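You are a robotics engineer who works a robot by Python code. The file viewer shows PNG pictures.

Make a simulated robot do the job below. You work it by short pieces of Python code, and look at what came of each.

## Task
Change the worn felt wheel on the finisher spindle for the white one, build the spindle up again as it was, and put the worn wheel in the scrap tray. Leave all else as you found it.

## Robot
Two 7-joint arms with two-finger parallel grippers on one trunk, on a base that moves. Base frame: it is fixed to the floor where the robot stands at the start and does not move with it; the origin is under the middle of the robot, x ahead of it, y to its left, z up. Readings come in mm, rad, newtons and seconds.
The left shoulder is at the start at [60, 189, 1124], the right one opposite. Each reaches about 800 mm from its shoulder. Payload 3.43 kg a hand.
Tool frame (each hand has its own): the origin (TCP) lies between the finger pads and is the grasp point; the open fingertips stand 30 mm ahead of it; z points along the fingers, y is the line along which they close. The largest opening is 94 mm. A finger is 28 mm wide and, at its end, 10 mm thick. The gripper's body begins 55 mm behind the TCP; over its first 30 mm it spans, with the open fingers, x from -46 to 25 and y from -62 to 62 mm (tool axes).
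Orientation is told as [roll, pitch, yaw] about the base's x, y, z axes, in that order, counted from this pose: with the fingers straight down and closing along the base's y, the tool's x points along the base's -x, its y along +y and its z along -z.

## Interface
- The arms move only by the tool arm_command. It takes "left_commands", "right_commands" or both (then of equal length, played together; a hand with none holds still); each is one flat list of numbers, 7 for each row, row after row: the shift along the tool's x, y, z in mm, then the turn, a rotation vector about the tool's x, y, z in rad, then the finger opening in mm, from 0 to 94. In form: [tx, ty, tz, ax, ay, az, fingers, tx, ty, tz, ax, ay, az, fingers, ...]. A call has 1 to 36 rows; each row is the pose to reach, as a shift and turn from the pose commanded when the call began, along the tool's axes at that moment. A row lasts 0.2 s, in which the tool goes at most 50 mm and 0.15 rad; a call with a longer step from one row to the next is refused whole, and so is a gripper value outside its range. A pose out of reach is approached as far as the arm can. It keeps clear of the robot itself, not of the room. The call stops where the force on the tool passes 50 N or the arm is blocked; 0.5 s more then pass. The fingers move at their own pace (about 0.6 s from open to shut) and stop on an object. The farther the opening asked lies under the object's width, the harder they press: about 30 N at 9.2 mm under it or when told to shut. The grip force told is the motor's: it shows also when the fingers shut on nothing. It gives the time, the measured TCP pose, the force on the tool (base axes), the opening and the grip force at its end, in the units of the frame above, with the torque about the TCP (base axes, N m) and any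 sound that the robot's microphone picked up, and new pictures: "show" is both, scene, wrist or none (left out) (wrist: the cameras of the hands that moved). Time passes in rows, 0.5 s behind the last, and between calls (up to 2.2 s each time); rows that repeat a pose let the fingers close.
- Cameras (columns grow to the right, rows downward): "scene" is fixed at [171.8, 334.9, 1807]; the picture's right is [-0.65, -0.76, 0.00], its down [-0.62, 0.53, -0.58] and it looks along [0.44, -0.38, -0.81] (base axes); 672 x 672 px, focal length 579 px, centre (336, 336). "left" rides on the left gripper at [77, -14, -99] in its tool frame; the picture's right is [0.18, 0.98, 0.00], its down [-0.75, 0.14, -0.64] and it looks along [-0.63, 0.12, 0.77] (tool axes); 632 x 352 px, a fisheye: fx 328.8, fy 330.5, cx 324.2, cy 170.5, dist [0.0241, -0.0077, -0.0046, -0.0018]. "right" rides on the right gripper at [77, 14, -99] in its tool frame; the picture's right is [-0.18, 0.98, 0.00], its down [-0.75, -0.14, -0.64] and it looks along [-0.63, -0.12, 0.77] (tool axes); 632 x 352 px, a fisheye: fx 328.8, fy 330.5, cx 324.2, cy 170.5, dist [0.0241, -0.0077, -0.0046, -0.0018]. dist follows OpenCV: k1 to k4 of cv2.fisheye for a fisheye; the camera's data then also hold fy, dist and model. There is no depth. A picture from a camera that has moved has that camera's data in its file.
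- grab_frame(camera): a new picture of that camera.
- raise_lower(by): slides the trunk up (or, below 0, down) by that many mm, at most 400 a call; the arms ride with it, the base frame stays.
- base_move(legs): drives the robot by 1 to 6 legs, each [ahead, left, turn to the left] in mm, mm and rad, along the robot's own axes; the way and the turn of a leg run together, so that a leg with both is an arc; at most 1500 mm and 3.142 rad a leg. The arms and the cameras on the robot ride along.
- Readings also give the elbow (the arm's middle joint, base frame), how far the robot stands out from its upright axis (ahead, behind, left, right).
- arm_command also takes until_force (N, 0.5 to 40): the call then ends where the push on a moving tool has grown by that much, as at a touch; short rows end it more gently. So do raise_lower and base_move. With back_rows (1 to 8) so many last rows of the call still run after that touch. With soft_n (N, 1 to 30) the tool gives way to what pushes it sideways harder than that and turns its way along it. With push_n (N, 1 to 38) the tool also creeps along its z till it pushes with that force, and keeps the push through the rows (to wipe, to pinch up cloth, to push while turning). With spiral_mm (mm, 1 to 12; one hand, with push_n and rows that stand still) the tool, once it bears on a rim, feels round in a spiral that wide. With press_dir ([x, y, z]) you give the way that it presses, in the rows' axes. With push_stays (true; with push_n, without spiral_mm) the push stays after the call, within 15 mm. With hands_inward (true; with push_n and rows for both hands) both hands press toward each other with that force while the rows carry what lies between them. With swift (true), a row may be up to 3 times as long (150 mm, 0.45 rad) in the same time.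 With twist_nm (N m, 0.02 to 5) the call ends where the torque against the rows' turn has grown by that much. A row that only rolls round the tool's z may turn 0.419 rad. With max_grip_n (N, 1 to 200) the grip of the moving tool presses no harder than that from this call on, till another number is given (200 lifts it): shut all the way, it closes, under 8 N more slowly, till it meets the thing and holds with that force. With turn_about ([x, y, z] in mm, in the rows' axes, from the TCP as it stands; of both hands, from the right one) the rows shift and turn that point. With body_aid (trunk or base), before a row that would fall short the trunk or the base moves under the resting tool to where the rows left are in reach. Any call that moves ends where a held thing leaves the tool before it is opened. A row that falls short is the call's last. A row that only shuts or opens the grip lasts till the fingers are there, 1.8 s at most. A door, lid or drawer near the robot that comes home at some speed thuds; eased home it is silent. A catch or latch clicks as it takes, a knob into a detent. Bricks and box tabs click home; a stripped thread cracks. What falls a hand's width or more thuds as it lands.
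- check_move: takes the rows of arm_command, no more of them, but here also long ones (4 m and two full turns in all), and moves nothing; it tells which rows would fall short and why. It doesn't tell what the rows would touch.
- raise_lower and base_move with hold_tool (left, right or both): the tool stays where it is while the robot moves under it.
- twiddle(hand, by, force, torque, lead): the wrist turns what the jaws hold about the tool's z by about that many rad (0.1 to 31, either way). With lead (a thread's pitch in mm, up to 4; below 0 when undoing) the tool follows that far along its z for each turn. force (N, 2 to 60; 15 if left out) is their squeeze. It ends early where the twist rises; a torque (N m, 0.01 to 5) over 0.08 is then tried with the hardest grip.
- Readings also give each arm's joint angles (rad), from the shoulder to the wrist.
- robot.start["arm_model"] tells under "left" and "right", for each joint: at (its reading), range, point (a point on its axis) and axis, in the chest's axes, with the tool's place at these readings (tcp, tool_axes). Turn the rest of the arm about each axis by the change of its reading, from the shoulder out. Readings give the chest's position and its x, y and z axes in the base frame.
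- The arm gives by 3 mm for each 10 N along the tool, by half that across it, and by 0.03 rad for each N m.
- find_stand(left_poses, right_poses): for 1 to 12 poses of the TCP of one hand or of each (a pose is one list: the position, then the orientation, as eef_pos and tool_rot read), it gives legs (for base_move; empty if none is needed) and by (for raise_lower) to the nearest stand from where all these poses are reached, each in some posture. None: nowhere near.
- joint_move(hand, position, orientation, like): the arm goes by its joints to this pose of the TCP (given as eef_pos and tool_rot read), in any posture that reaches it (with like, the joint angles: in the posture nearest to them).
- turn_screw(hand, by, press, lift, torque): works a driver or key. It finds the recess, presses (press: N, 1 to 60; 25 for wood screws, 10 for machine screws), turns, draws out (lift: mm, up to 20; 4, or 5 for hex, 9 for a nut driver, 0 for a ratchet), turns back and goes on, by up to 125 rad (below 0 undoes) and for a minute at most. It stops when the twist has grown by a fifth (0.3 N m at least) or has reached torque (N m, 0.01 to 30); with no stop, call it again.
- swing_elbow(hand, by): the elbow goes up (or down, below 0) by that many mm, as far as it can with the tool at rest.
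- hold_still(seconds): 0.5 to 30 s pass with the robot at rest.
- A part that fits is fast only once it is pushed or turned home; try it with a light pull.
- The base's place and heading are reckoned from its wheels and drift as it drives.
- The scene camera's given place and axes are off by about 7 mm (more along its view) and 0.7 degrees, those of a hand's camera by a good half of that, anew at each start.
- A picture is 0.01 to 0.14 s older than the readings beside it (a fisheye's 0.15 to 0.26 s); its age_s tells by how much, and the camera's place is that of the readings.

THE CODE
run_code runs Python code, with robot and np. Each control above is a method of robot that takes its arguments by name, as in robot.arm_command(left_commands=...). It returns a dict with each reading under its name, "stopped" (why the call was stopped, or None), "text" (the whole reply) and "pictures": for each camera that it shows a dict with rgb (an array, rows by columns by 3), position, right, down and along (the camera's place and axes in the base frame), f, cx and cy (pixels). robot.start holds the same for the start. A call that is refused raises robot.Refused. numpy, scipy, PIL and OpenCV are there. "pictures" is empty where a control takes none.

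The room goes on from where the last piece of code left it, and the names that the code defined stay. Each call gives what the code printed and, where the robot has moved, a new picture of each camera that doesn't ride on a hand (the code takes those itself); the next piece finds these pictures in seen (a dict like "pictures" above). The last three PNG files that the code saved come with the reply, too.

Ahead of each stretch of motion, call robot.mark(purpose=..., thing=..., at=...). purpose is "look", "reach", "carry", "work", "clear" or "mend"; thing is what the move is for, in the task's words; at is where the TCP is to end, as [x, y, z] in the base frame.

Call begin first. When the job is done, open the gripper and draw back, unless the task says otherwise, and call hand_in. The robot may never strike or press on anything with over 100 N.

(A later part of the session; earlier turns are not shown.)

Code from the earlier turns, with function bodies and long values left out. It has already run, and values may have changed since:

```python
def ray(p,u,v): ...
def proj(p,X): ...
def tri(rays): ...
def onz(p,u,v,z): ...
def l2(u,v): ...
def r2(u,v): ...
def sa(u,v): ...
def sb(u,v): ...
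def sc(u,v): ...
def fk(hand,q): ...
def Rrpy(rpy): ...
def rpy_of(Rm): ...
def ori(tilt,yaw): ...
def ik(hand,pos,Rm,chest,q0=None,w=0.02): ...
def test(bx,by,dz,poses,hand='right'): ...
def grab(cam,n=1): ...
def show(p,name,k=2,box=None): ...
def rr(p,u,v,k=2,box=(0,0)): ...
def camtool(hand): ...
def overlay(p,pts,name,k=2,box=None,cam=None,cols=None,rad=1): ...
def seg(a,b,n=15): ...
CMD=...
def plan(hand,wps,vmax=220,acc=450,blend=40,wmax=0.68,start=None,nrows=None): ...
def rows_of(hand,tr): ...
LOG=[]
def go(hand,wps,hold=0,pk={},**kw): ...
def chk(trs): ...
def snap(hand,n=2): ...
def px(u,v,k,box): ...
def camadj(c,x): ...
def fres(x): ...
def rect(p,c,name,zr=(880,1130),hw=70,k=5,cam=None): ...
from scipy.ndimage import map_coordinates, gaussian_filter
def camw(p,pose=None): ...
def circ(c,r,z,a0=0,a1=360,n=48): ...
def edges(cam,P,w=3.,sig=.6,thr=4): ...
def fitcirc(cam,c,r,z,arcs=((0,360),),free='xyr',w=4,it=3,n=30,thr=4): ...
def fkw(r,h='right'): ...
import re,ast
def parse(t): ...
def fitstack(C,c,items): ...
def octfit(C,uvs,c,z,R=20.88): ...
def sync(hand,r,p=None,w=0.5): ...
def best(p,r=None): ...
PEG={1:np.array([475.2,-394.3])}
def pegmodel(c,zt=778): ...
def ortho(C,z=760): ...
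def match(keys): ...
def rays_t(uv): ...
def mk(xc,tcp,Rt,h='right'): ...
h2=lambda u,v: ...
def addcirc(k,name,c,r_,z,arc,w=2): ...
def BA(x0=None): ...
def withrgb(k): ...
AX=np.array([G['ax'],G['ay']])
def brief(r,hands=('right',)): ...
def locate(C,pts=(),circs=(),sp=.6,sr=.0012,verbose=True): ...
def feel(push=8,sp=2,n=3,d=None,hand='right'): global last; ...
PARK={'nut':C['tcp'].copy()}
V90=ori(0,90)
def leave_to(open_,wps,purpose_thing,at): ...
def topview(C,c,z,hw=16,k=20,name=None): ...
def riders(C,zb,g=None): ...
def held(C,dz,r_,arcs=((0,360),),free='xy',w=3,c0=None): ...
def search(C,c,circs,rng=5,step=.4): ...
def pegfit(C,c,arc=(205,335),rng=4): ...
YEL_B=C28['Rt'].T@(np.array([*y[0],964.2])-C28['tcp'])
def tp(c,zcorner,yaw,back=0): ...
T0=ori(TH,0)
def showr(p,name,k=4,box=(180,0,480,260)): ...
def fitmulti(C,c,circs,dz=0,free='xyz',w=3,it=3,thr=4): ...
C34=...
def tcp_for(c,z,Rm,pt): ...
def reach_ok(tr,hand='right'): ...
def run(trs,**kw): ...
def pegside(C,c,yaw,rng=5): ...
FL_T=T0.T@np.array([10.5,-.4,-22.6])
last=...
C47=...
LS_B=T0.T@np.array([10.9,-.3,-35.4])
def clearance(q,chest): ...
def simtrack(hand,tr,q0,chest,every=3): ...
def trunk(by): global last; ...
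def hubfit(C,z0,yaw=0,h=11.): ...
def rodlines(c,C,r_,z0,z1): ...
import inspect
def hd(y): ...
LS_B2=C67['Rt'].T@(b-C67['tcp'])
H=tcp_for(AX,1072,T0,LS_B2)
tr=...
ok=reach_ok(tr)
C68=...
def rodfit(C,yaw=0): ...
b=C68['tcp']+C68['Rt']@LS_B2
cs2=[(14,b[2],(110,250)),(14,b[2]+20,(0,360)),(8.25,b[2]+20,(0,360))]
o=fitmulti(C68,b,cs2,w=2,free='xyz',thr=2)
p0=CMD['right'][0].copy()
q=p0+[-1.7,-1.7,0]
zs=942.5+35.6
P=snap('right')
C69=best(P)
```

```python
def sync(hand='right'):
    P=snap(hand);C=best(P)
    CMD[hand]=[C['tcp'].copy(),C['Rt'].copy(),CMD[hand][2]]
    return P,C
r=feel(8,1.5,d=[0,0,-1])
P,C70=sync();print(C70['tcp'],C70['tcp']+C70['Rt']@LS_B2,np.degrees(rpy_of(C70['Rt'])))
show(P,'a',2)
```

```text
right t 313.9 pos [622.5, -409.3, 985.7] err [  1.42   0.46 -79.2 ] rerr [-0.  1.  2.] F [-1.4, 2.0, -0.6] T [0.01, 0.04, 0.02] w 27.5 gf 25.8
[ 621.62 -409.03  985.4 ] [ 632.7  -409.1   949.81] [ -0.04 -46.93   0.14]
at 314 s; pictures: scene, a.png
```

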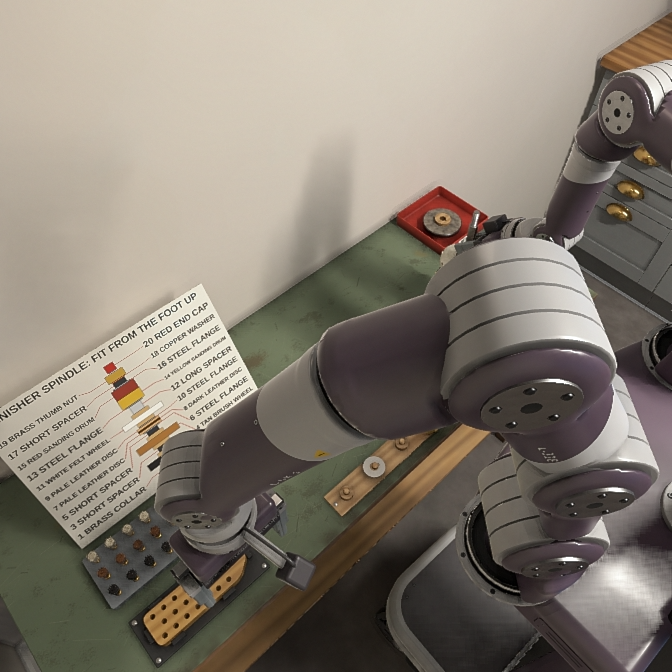

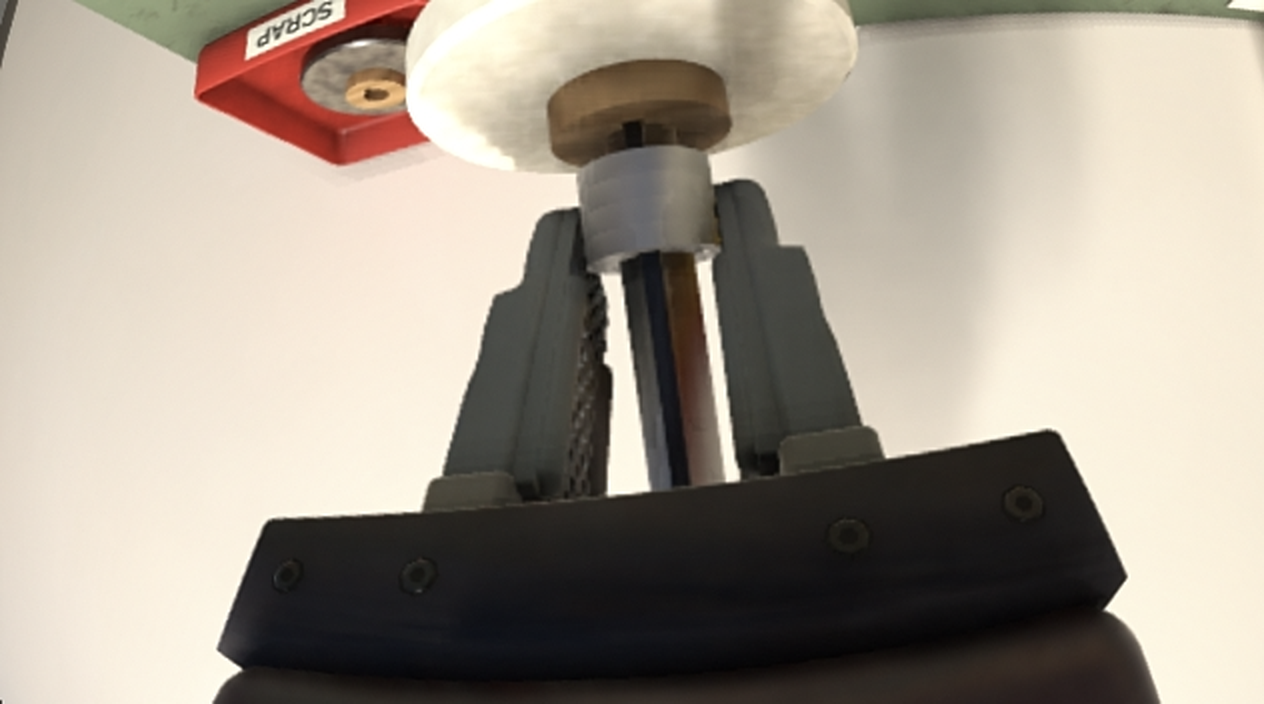

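```python
p0=CMD['right'][0].copy()
r=go('right',[dict(p=p0+[0,0,-11],v=14)],until_force=5)
P=snap('right');C71=best(P);print(C71['tcp'],C71['tcp']+C71['Rt']@LS_B2)
show(P,'a',2)
print(PARK, PEG)
```

```text
right t 315.6 pos [621.6, -409.1, 977.5] err [-0.02 -0.07  0.  ] rerr [-1.  0. -1.] F [-0.4, 0.9, 0.3] T [0.03, 0.02, 0.01] w 27.5 gf 25.8
  > stopped in row 5 (right hand): the force on the tool changed by as much as was asked; the commanded pose now lies on the row's line, as far along as the tool got
[ 620.97 -409.63  978.36] [ 632.07 -409.76  942.79]
{'nut': array([ 477.95, -393.82,  812.45]), 'red': array([ 475.45, -332.27,  808.16]), 'washer': array([ 473.45, -272.9 ,  803.4 ]), 'spacer': array([ 471.5 , -214.15,  809.2 ]), 'yellow': array([ 469.59, -153.75,  822.5 ]), 'flange': (array([462.52, -13.86, 803.87]), 74.0), 'long': (array([459.2, -88.7, 810.9]), 35.0)} {1: array([ 477.81, -393.37]), 2: array([ 475.65, -332.9 ]), 3: array([ 473.5, -273.6]), 4: array([ 471.4, -213.8]), 5: array([ 469.3, -153.9]), 6: array([467.1, -80.7]), 7: array([465.,  -7.]), 8: array([461.5,  66.5])}
at 316 s; pictures: scene, a.png
```

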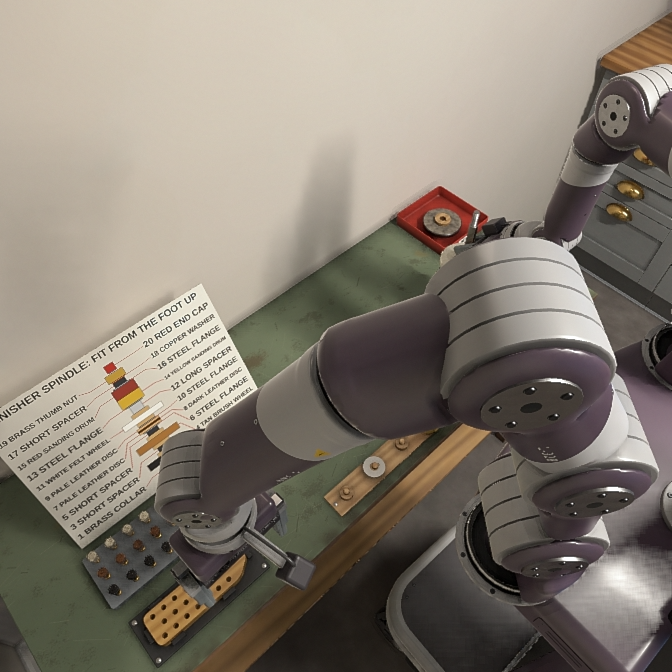

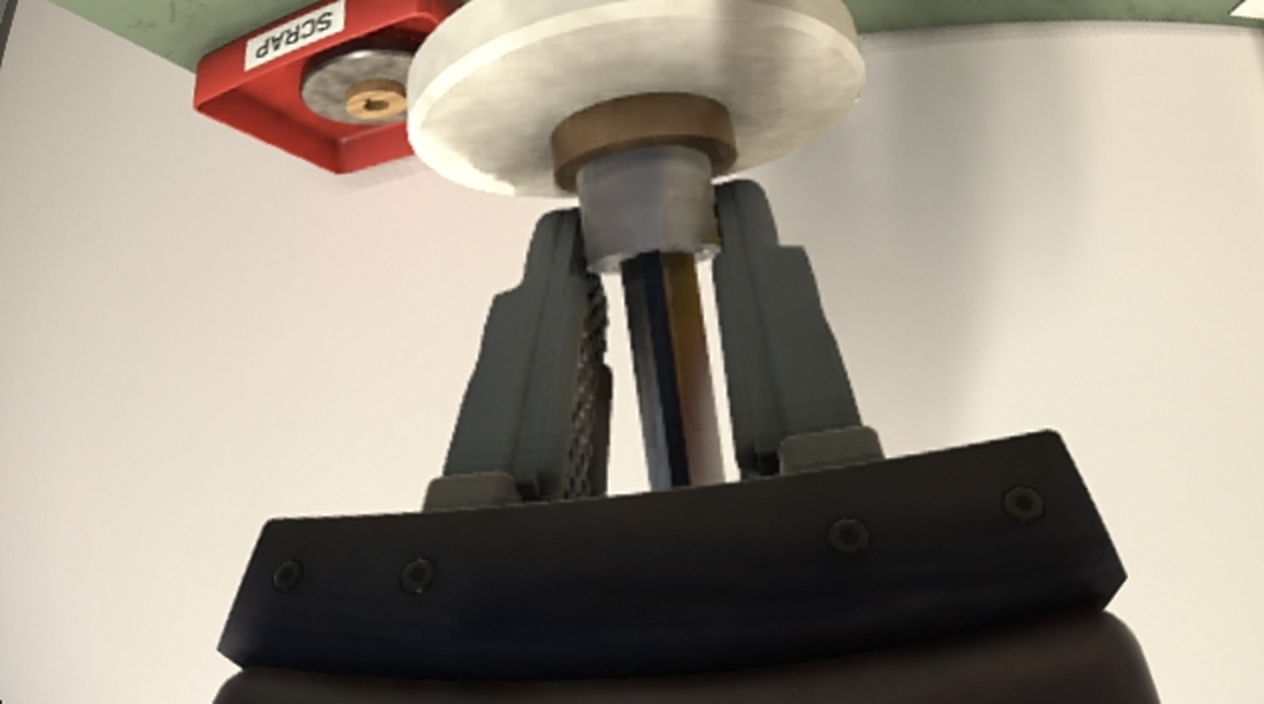

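```python
p0,Rn,_=CMD['right'];p0=p0.copy()
YF=60;RF=ori(47,YF);RS=ori(47,YF-74)
GF=tcp_for(PEG[7],777.7,RF,FL_T);hov=GF-20*hd(YF)+[0,0,28]
tr=plan('right',[dict(p=p0+[-52,0,8],R=T0,g=46,v=150,b=25),dict(p=[500,-270,960],R=ori(47,22),g=52,b=80),dict(p=[440,-90,880],R=ori(47,54),g=56,b=50),dict(p=hov,R=RF,g=56)],start=(p0,Rn,46.))
print(len(tr),reach_ok(tr))
for p,Rm,g in tr: print(np.round(p),np.round(np.degrees(rpy_of(Rm))),round(g))
HF=tcp_for(AX,1074,RS,FL_T)
tr2=plan('right',[dict(p=GF+[0,0,45],v=90,b=25),dict(p=[530,-270,1080],R=ori(47,5),b=90),dict(p=HF+[-6,4,14],R=RS,b=12,v=160),dict(p=HF,v=60)],start=(GF,RF,33.))
full=tr[::2]+[tr[-1],(GF,RF,56.)]+tr2[::2]+[tr2[-1]]+[(HF+[0,0,-z],RS,33.) for z in (35,70,109)]
print(len(full),reach_ok(full))
print(last['right_joint angles'])
```

```text
14 (True, 'every row is in reach')
[ 613. -409.  979.] [ -0. -47.   0.] 46
[ 588. -409.  983.] [ -0. -47.   0.] 46
[ 562. -392.  982.] [  0. -47.   2.] 47
[ 543. -355.  976.] [ -0. -47.   8.] 48
[ 524. -317.  968.] [ -0. -47.  15.] 50
[ 506. -278.  958.] [  0. -47.  21.] 52
[ 491. -239.  945.] [  0. -47.  26.] 53
[ 477. -202.  930.] [ -0. -47.  33.] 54
[ 466. -167.  914.] [ -0. -47.  41.] 54
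[ 453. -130.  898.] [  0. -47.  49.] 55
[445. -92. 877.] [ -0. -47.  54.] 56
[445. -59. 852.] [ -0. -47.  57.] 56
[448. -40. 834.] [ -0. -47.  60.] 56
[449. -33. 828.] [ -0. -47.  60.] 56
23 (True, 'every row is in reach')
[0.304, 0.562, 0.805, 1.723, -0.319, -0.771, 0.021]
at 316 s; pictures: scene
```

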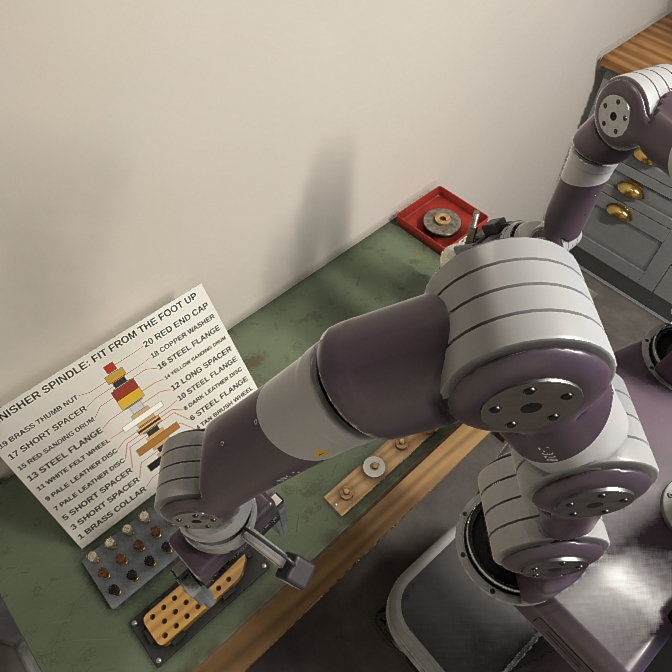

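```python
robot.mark(purpose='clear',thing='long spacer',at=[float(x) for x in p0])
run({'right':[(p0,Rn,46.)]})
robot.mark(purpose='reach',thing='steel flange',at=[float(x) for x in GF])
r=run({'right':tr});print(r['right_joint angles'])
P=snap('right');C72=best(P)
a=YF+180
cs=[(21,777.7,(0,360)),(8.25,777.7,(0,360)),(21,775.2,(a-60,a+60))]
s=search(C72,PEG[7],cs,6);o=fitmulti(C72,s[0],cs,w=2,free='xyz',thr=2);print(s,o[:2],C72['tcp'])
overlay(C72,o[2],'a',2)
uv=proj(C72,np.array([[*s[0],777]]))[0];bx=(int(uv[0]-70),max(0,int(uv[1]-50)),int(uv[0]+70),int(uv[1]+50))
show(P,'b',6,bx)
topview(C72,o[0][:2],777.7+o[0][2],24,14,'c');
```

```text
right t 316.6 pos [622.0, -409.6, 977.6] err [ 0.38 -0.57  0.1 ] rerr [-1.  0. -1.] F [-0.1, 0.3, 0.6] T [0.0, 0.04, 0.0] w 45.2 gf 0.0
right t 320.4 pos [451.6, -35.0, 825.7] err [ 2.2  -1.79 -2.6 ] rerr [-4. -4. -3.] F [-0.3, 0.7, -0.6] T [-0.01, -0.02, 0.02] w 56.1 gf 0.1
[-0.702, 1.026, 0.981, 1.34, -0.29, -1.016, -0.087]
(array([464.55,  -9.7 ]), 1.87) (array([464.86,  -9.18,  -0.21]), 0.49) [450.89 -34.94 825.02]
at 320 s; pictures: scene, a.png, b.png, c.png
```

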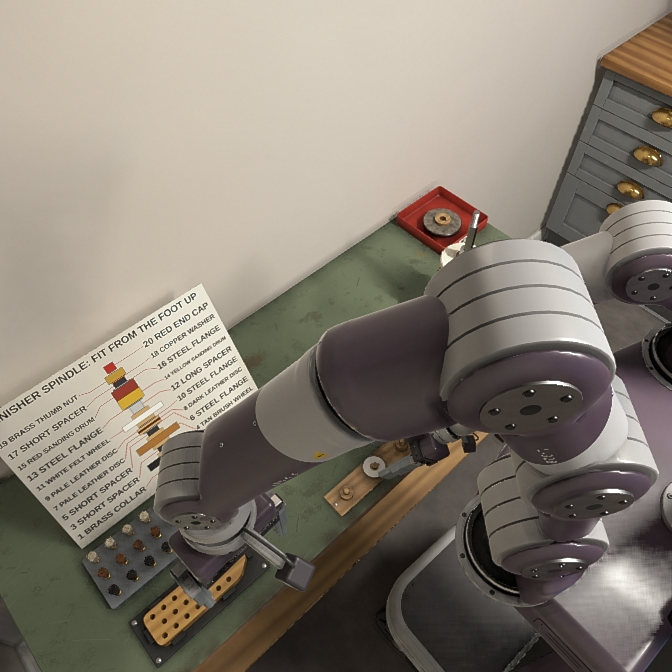

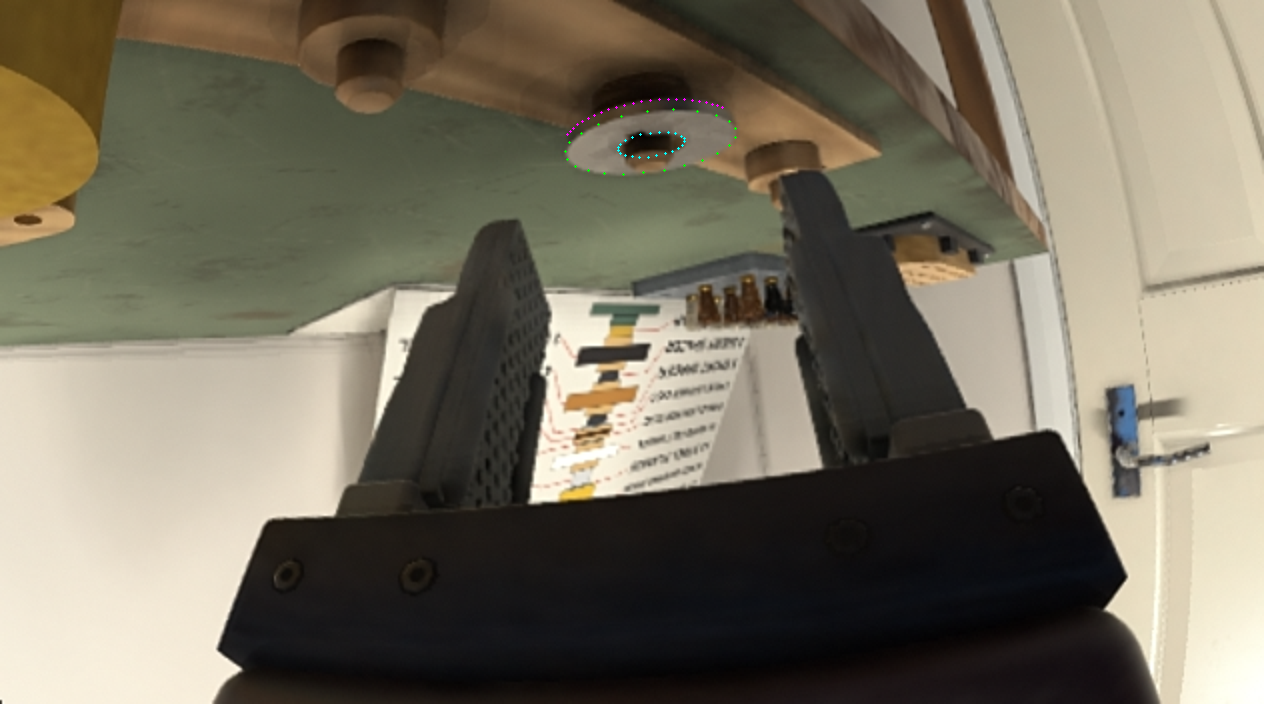

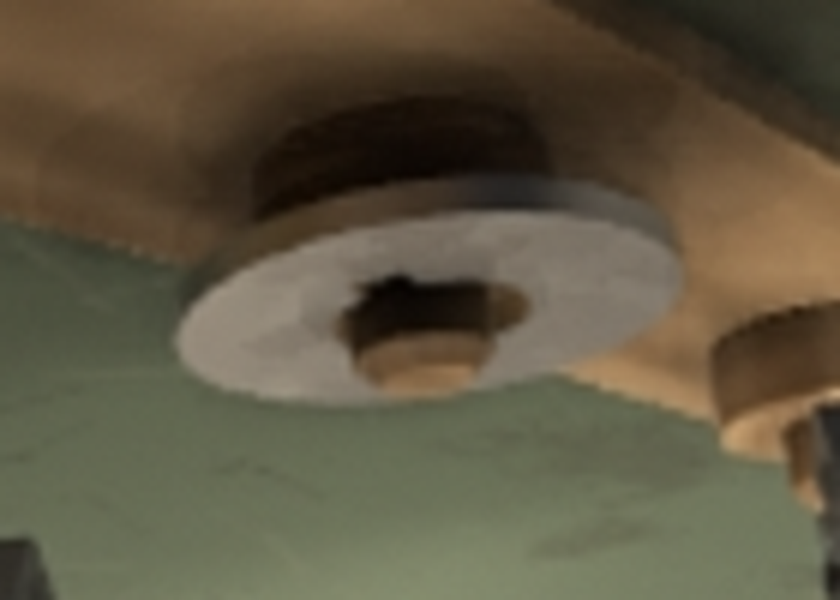

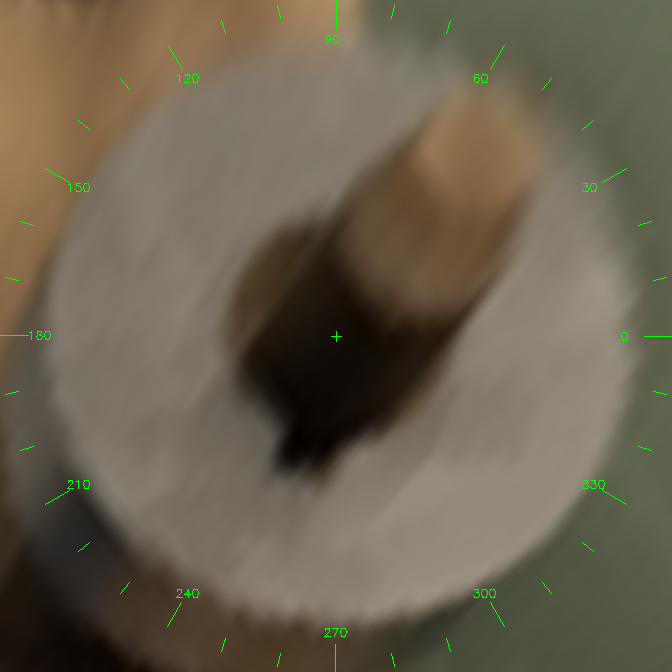

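```python
cF=np.array([464.8,-9.3])
G=tcp_for(cF,777.7,RF,FL_T);print(G)
robot.mark(purpose='reach',thing='steel flange',at=[float(x) for x in G])
r=go('right',[dict(p=G+[-1.3,1.2,2.3],g=52,v=70)])
P=snap('right');C73=best(P)
s=search(C73,cF,cs,4);o=fitmulti(C73,cF,cs,w=3,free='xyz',thr=2);print(s,o[:2],C73['tcp'],C73['tcp']+C73['Rt']@FL_T)
overlay(C73,o[2],'a',2)
show(P,'b',5,(240,40,420,160));show(C34,'c',5,(240,40,420,160))
```

```text
[459.2  -18.19 800.3 ]
right t 321.7 pos [459.3, -18.2, 800.6] err [ 1.4  -1.21 -2.  ] rerr [-5. -3. -0.] F [0.0, 0.3, 0.3] T [-0.01, -0.01, -0.03] w 52.3 gf 0.1
(array([466.05,  -6.15]), 1.66) (array([464.39,  -8.09,   0.61]), 0.63) [459.24 -17.91 800.27] [464.89  -9.13 777.64]
at 322 s; pictures: scene, a.png, b.png, c.png
```

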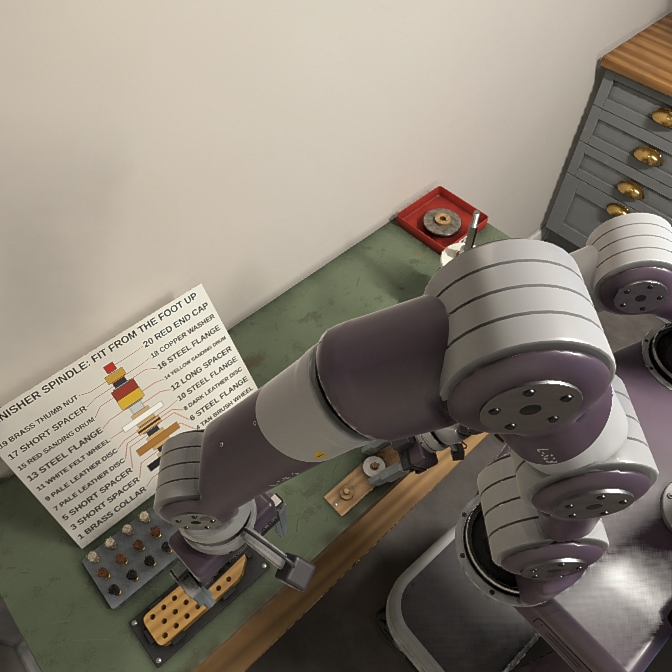

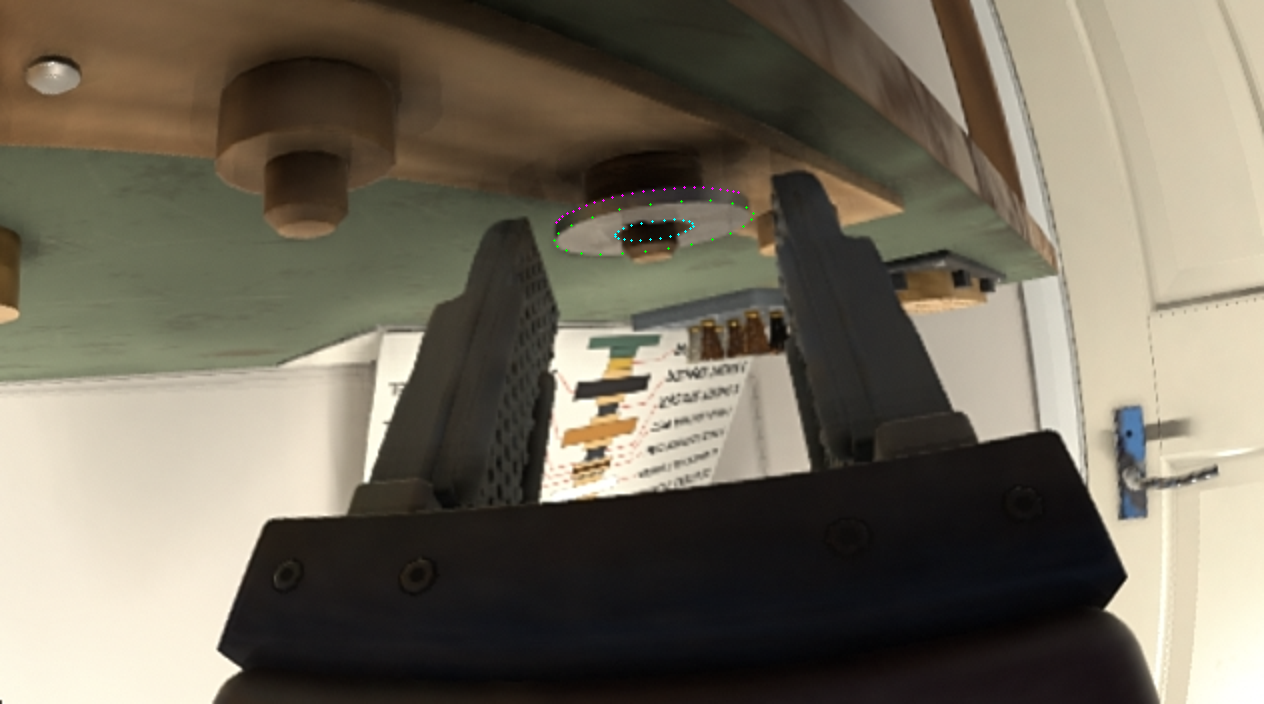

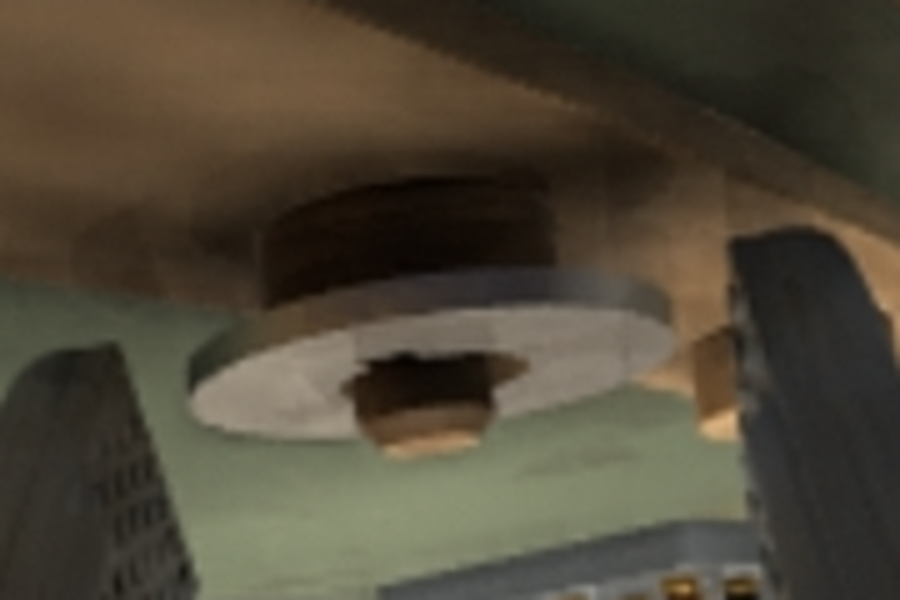

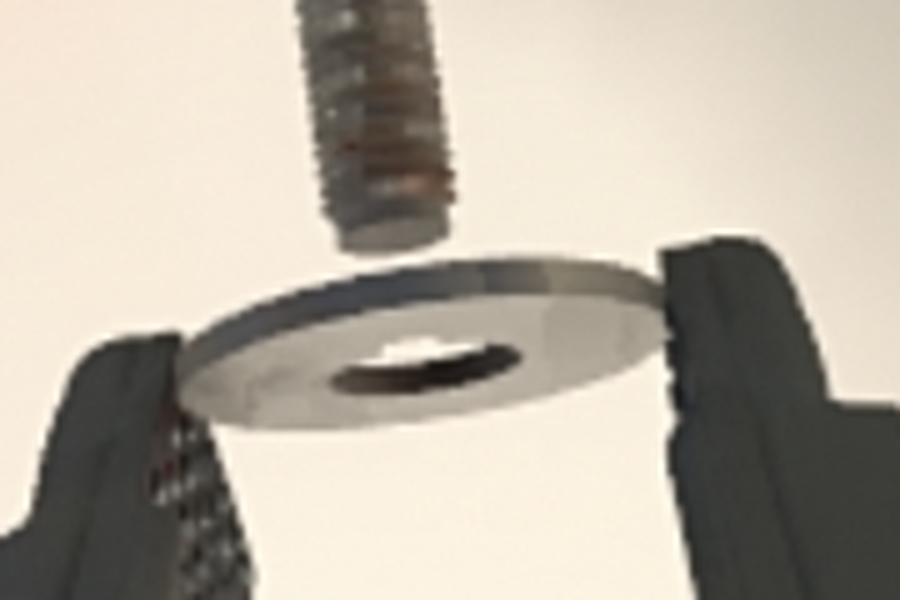

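```python
p0,Rn,_=CMD['right']
r=run({'right':[(p0,Rn,33.)]})
P=snap('right');C74=best(P)
o=fitmulti(C74,cF,cs,w=3,free='xyz',thr=2);print(o[:2],C74['tcp'],np.degrees(rpy_of(C74['Rt'])))
FL_T2=C74['Rt'].T@(np.array([o[0][0],o[0][1],777.7+o[0][2]])-C74['tcp']);print(T0@FL_T2)
show(P,'b',5,(240,40,420,160))
```

```text
right t 322.2 pos [458.8, -18.6, 800.9] err [ 0.9  -1.61 -1.7 ] rerr [-7. -2. -0.] F [-0.4, -0.3, 0.5] T [0.0, -0.01, -0.02] w 40.2 gf 23.3
(array([467.21,  -7.64,  -0.1 ]), 0.6) [458.73 -18.32 800.56] [ -0.39 -46.72  60.26]
[ 13.6   -1.89 -22.91]
at 322 s; pictures: scene, b.png
```

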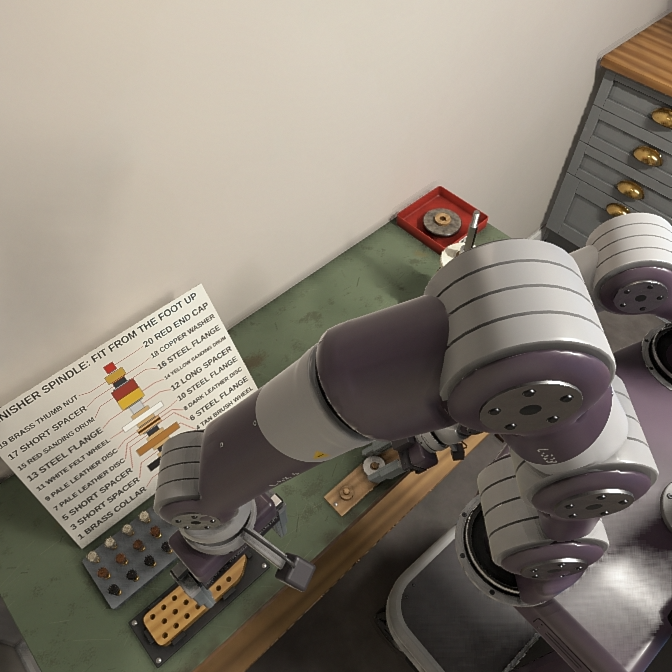

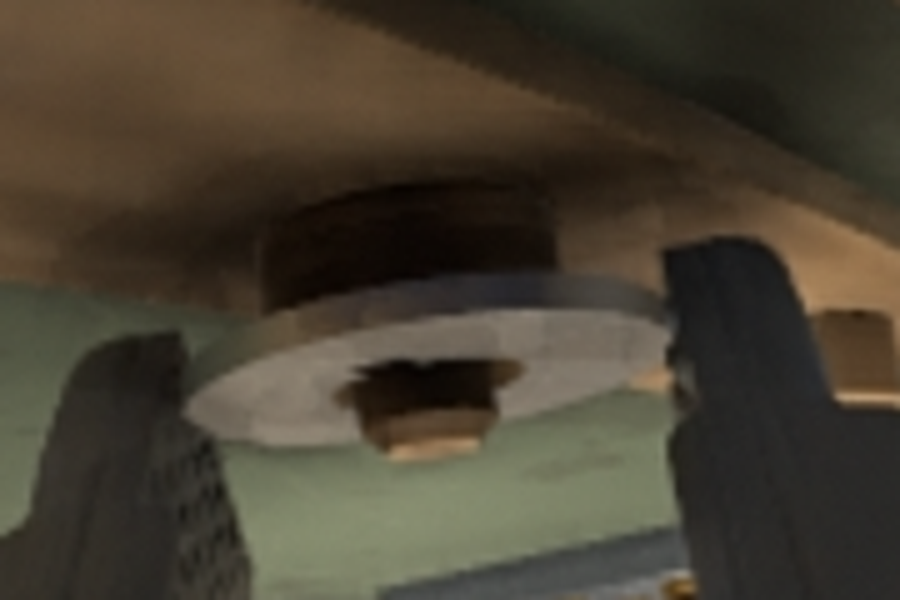

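```python
p0,Rn,_=CMD['right']
FL_T2=T0.T@np.array([11.,-.4,-21.9])
HF=tcp_for(AX,1074.5,RS,FL_T2)+[-1.5,-1.0,0]
tr=plan('right',[dict(p=p0+[0,0,45],v=90,b=25),dict(p=[530,-270,1080],R=ori(47,8),b=90),dict(p=HF+[-6,4,14],R=RS,b=12,v=160),dict(p=HF,v=60)])
ok=reach_ok(tr);print(len(tr),ok)
if ok[0]:
    robot.mark(purpose='carry',thing='steel flange',at=[float(x) for x in tcp_for(AX,965,RS,FL_T2)])
    r=run({'right':tr});print(r['right_joint angles'])
    P=snap('right');C75=best(P)
    show(P,'a',2);show(P,'b',5,(240,0,420,160))
    b=C75['tcp']+C75['Rt']@FL_T2
    print(C75['tcp'],b,np.degrees(rpy_of(C75['Rt'])))
    a=-14+180
    cs2=[(21,b[2],(a-70,a+70)),(21,b[2],(a+110,a+250)),(8.25,b[2],(0,360)),(21,b[2]-2.5,(a-70,a+70))]
    o=fitmulti(C75,b,cs2,w=3,free='xyz',thr=2);print(o[:2])
    print(rodfit(C75,-14))
    topview(C75,o[0][:2],b[2]+o[0][2],24,14,'c');
```

```text
19 (True, 'every row is in reach')
right t 326.6 pos [621.7, -404.9, 1096.2] err [-0.12  1.18 -0.2 ] rerr [-3. -3. -3.] F [0.4, 0.5, 0.0] T [-0.01, -0.01, 0.0] w 40.2 gf 22.5
[0.162, 0.199, 0.686, 1.953, 0.127, -0.522, -0.054]
[ 621.34 -404.75 1096.27] [ 631.97 -407.89 1074.41] [ -0.2  -47.19 -13.98]
(array([ 632.12, -407.34,    0.46]), 0.53)
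((array([ 630.35, -408.18]), 2.28), (np.float64(1.5404861392126339), np.float64(-1.2000000000000135)))
at 327 s; pictures: scene, a.png, b.png, c.png
```

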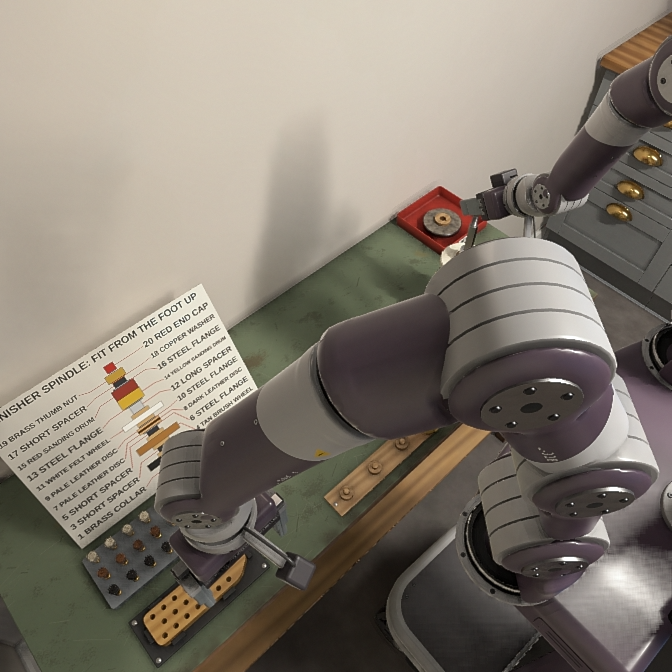

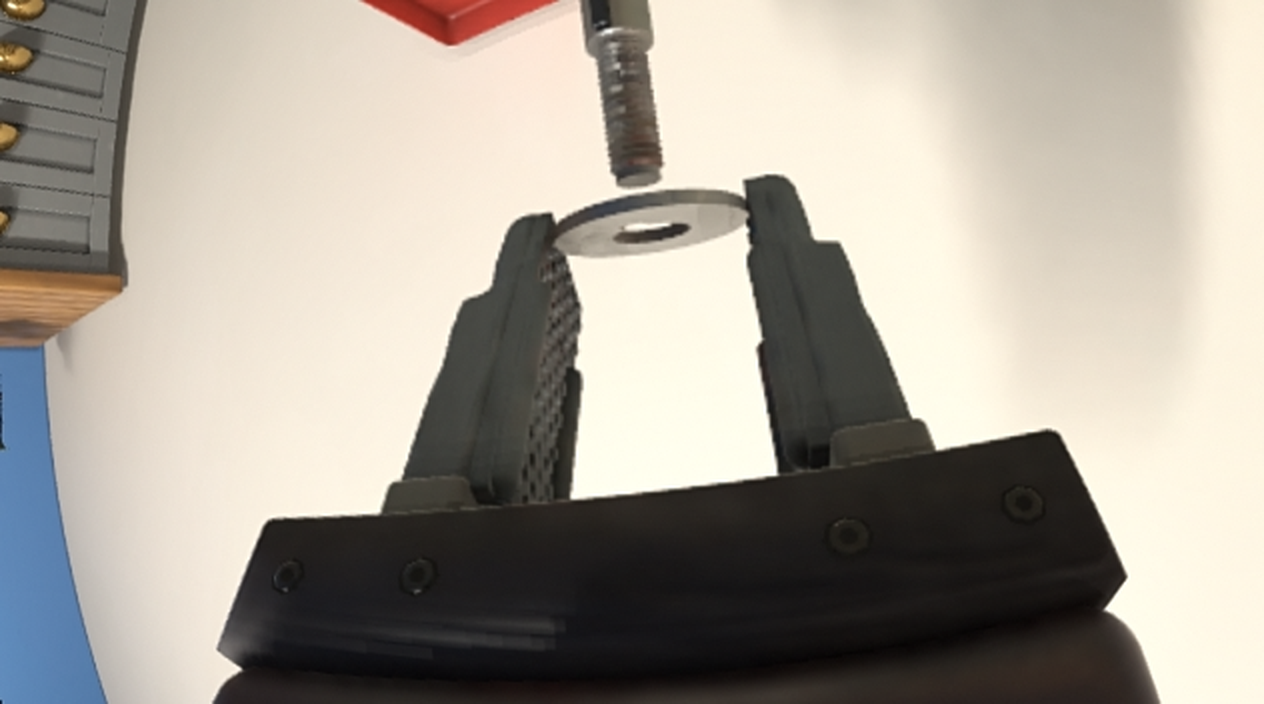

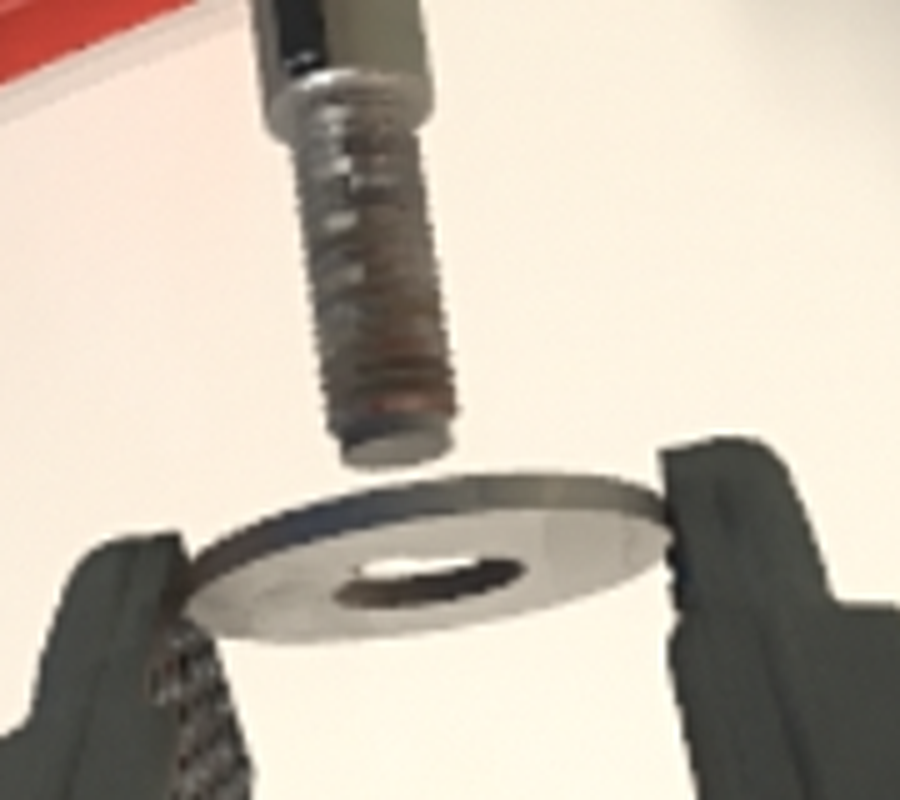

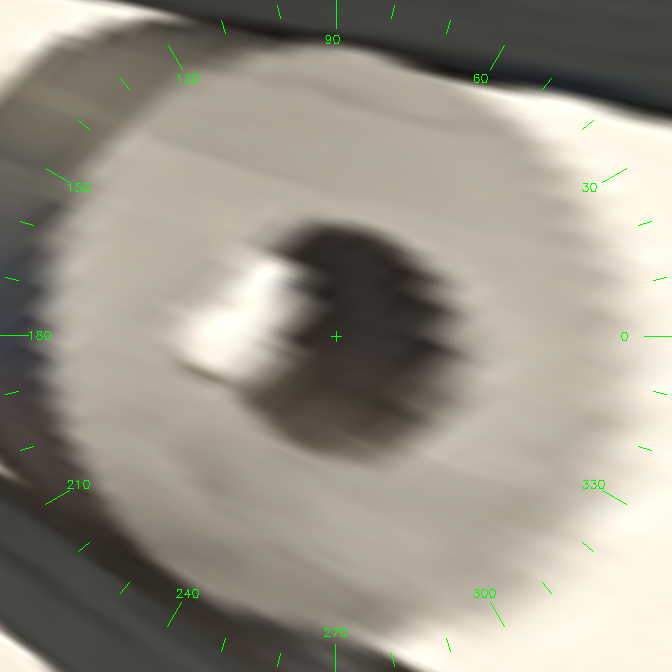

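```python
p0=CMD['right'][0].copy();q=p0+[0.6,-0.7,0]
zs=965+21.6
r=go('right',[dict(p=q+[0,0,-3],v=25,b=2),dict(p=[q[0],q[1],zs+6],v=60,b=0),dict(p=[q[0],q[1],zs-2.5],v=12)],until_force=2.5)
P=snap('right');C76=best(P);print(C76['tcp'],C76['tcp']+C76['Rt']@FL_T2)
show(P,'b',5,(240,20,420,180))
```

```text
right t 329.2 pos [623.6, -407.8, 1056.2] err [ 1.18 -1.02  0.  ] rerr [-2. -3. -1.] F [-0.3, -0.7, -1.3] T [0.01, -0.03, -0.01] w 40.2 gf 22.2
  > stopped in row 6 (right hand): the force on the tool changed by as much as was asked; the commanded pose now lies on the row's line, as far along as the tool got
[ 622.58 -407.1  1055.22] [ 633.23 -410.23 1033.37]
at 329 s; pictures: scene, b.png
```

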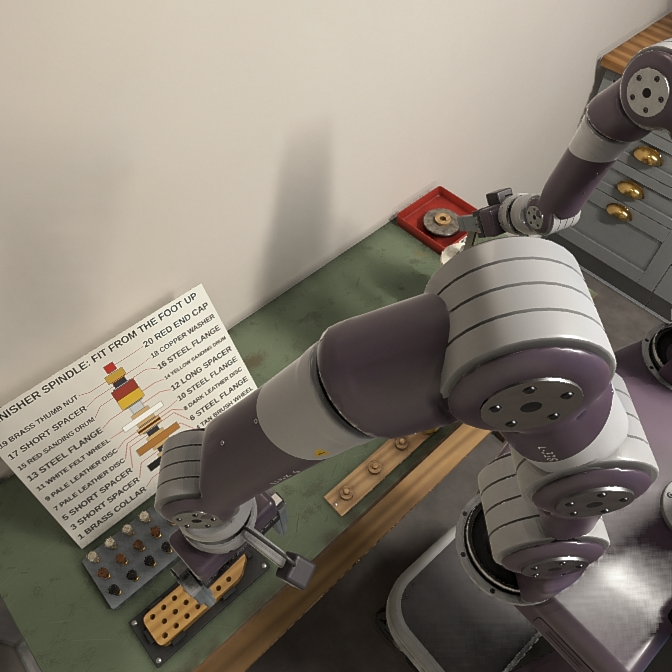

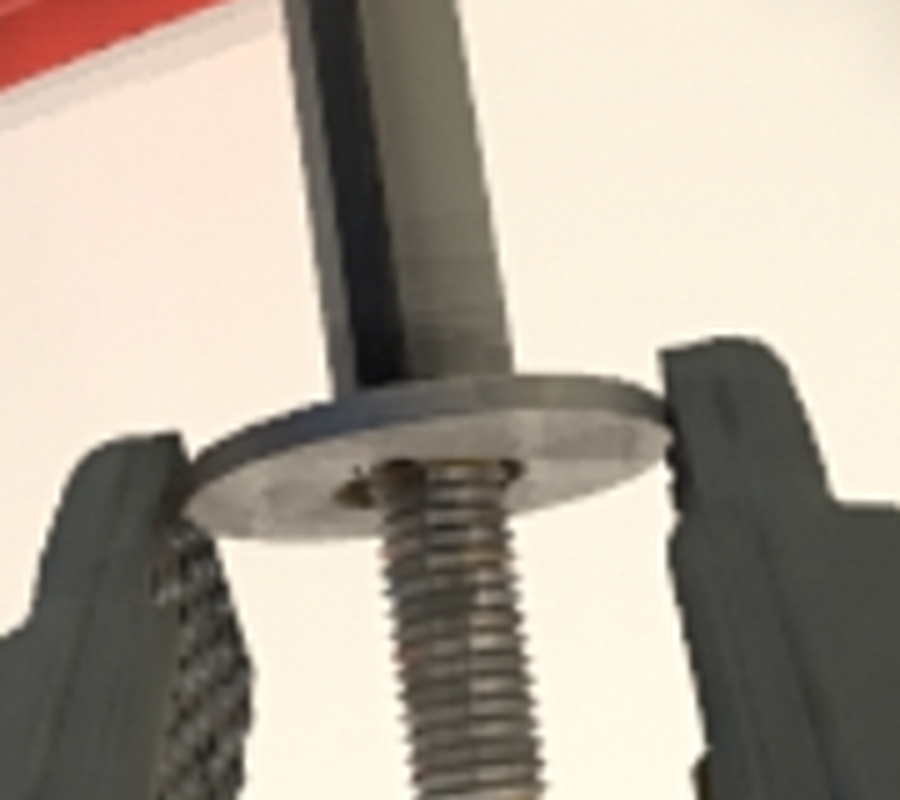

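```python
r=feel(6,1.5,d=[0,0,-1])
P,C77=sync();print(C77['tcp'],C77['tcp']+C77['Rt']@FL_T2,np.degrees(rpy_of(C77['Rt'])))
show(P,'b',5,(240,20,420,180))
```

```text
right t 338.0 pos [622.7, -406.2, 988.4] err [  0.28   0.58 -67.8 ] rerr [  2. -13.  -3.] F [-0.6, -0.7, 8.0] T [-0.04, -0.11, -0.02] w 40.2 gf 22.3
  > the right tool went since the first touch: [-0.8, 1.1, -68.3]
[ 621.46 -405.9   987.34] [ 632.31 -408.91  965.57] [  0.51 -47.69 -14.5 ]
at 338 s; pictures: scene, b.png
```

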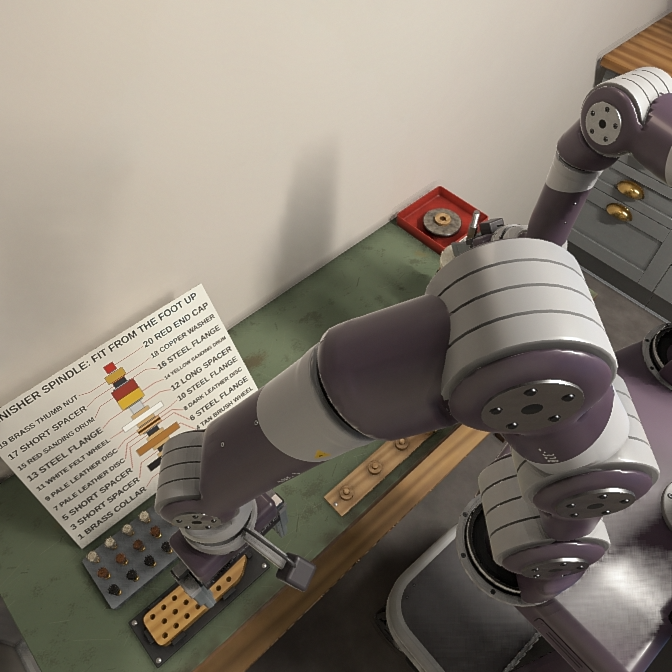

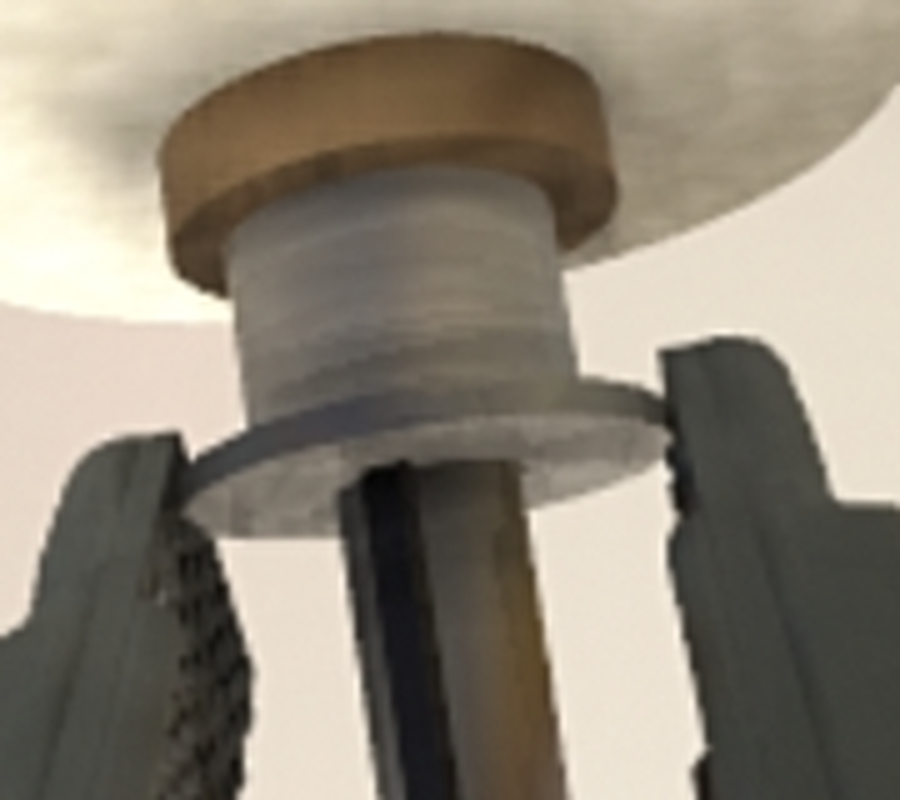

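```python
qn=np.array(last['right_joint angles']);ch=np.array(last['chest position']);print(qn,ch)
p0,Rn,_=CMD['right']
B0=p0-55*hd(-14)+[0,0,22]
qa=ik('right',B0,ori(44,-12),ch,qn,.02);print(qa)
YH=np.array(PARK['yellow'])+[0,0,32]
for t in LOG:
    m=re.search(r'right_eef_pos: \[(.*?)\]',t);j=re.search(r'right_joint angles: \[(.*?)\]',t);c_=re.search(r'chest position: \[(.*?)\]',t)
    if m and j:
        p=np.array(eval('['+m.group(1)+']'))
        if abs(p[1]+154)<8 and abs(p[0]-469)<15: print(p,j.group(1),c_.group(1))
```

```text
[ 0.17  0.52  0.83  1.74  0.07 -0.78  0.01] [ 130.3 -131.9 1254.1]
(array([ 0.18,  0.46,  0.7 ,  2.06,  0.03, -0.85,  0.  ]), np.float64(5.378707682714433e-05), np.float64(4.688617545840017e-07))
[ 469.8 -153.3  838.9] -0.543, 0.754, 0.981, 1.286, -0.033, 0.115, -0.998 131.3, -133.4, 1252.3
[ 467.7 -153.4  822.5] -0.545, 0.812, 0.981, 1.248, -0.04, 0.098, -0.99 131.4, -133.3, 1252.3
at 338 s; pictures: none, as the robot has not moved
```

```python
qb=ik('right',YH,V90,ch,[-0.5,0.7,0.85,1.33,0,0.25,-1.0],.0)[0];print(qb)
for t in np.linspace(0,1,11):
    q=qa[0]+(qb-qa[0])*t;p,Rm,_=fk('right',q)
    print(round(t,1),np.round(p+ch),np.round(np.degrees(rpy_of(Rm))),clearance(q,ch))
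```

```text
[-0.54  0.75  0.89  1.4   0.01  0.1  -1.05]
0.0 [ 568. -393. 1009.] [ -0. -44. -12.] {'fore': 230, 'wrist': 106, 'cam': 202, 'tip': 47}
0.1 [ 571. -365.  989.] [ -5. -39.  -0.] {'fore': 218, 'wrist': 109, 'cam': 205, 'tip': 60}
0.2 [ 571. -337.  970.] [ -8. -34.  11.] {'fore': 211, 'wrist': 120, 'cam': 208, 'tip': 84}
0.3 [ 567. -309.  952.] [-10. -29.  21.] {'fore': 208, 'wrist': 137, 'cam': 211, 'tip': 112}
0.4 [ 560. -282.  934.] [-11. -24.  31.] {'fore': 210, 'wrist': 158, 'cam': 214, 'tip': 141}
0.5 [ 551. -256.  918.] [-11. -19.  41.] {'fore': 216, 'wrist': 181, 'cam': 217, 'tip': 169}
0.6 [ 539. -232.  903.] [-11. -14.  50.] {'fore': 227, 'wrist': 205, 'cam': 221, 'tip': 198}
0.7 [ 524. -209.  889.] [ -9. -10.  60.] {'fore': 242, 'wrist': 230, 'cam': 226, 'tip': 226}
0.8 [ 508. -189.  876.] [-7. -6. 70.] {'fore': 260, 'wrist': 254, 'cam': 232, 'tip': 253}
0.9 [ 489. -170.  865.] [-4. -3. 80.] {'fore': 280, 'wrist': 279, 'cam': 240, 'tip': 278}
1.0 [ 470. -154.  854.] [-0.  0. 90.] {'fore': 303, 'wrist': 303, 'cam': 249, 'tip': 303}
at 338 s; pictures: none, as the robot has not moved
```

```python
p0,Rn,_=CMD['right']
robot.mark(purpose='clear',thing='steel flange',at=[float(x) for x in p0-58*hd(-14)+[0,0,34]])
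run({'right':[(p0+[0,0,1.5],Rn,54.)]})
CMD['right'][0]=np.array(last['right_eef_pos'],float)
B0=p0-58*hd(-14)+[0,0,34]
r=go('right',[dict(p=B0,R=ori(44,-12),g=72,v=160)])
robot.mark(purpose='reach',thing='yellow sanding drum',at=[float(x) for x in PARK['yellow']])
r=robot.joint_move(hand='right',position=[float(x) for x in YH],orientation=[0,0,float(np.pi/2)],like=[float(x) for x in qb]);last=r;LOG.append(r['text'])
CMD['right']=[YH.copy(),V90.copy(),72.];brief(r);print(r['right_joint angles'])
P=snap('right');C78=best(P)
cs=[(28,800.2,(0,360)),(8.25,800.2,(0,360))]
s=search(C78,PEG[5],cs,5);o=fitmulti(C78,s[0],cs,w=2,free='xyz',thr=2);print(s,o[:2],C78['tcp'])
overlay(C78,o[2],'a',2);topview(C78,o[0][:2],800.2+o[0][2],16,20,'c');print(V90@YEL_B)
```

```text
right t 339.5 pos [620.8, -405.3, 985.2] err [-0.66  0.6  -3.64] rerr [-3. 13. -0.] F [-0.4, 0.2, -0.3] T [0.0, 0.01, 0.04] w 54.4 gf 0.0
right t 342.0 pos [567.0, -394.9, 1021.6] err [ 1.82 -3.03  0.26] rerr [ 3. 13.  4.] F [0.2, -0.4, 0.0] T [0.0, 0.03, 0.01] w 71.6 gf 0.0
right t 343.6 pos [470.6, -155.3, 854.4] err [ 1.01 -1.55 -0.1 ] rerr [-5.  7.  2.] F [-0.6, -0.5, 0.0] T [-0.01, 0.04, -0.02] w 71.6 gf 0.0
[-0.538, 0.752, 0.871, 1.419, 0.003, 0.106, -1.038]
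(array([ 468.35, -155.4 ]), 2.79) (array([ 468.44, -154.87,   -1.21]), 0.28) [ 469.43 -154.53  854.66]
[ -0.49  -0.15 -47.  ]
at 344 s; pictures: scene, a.png, c.png
```

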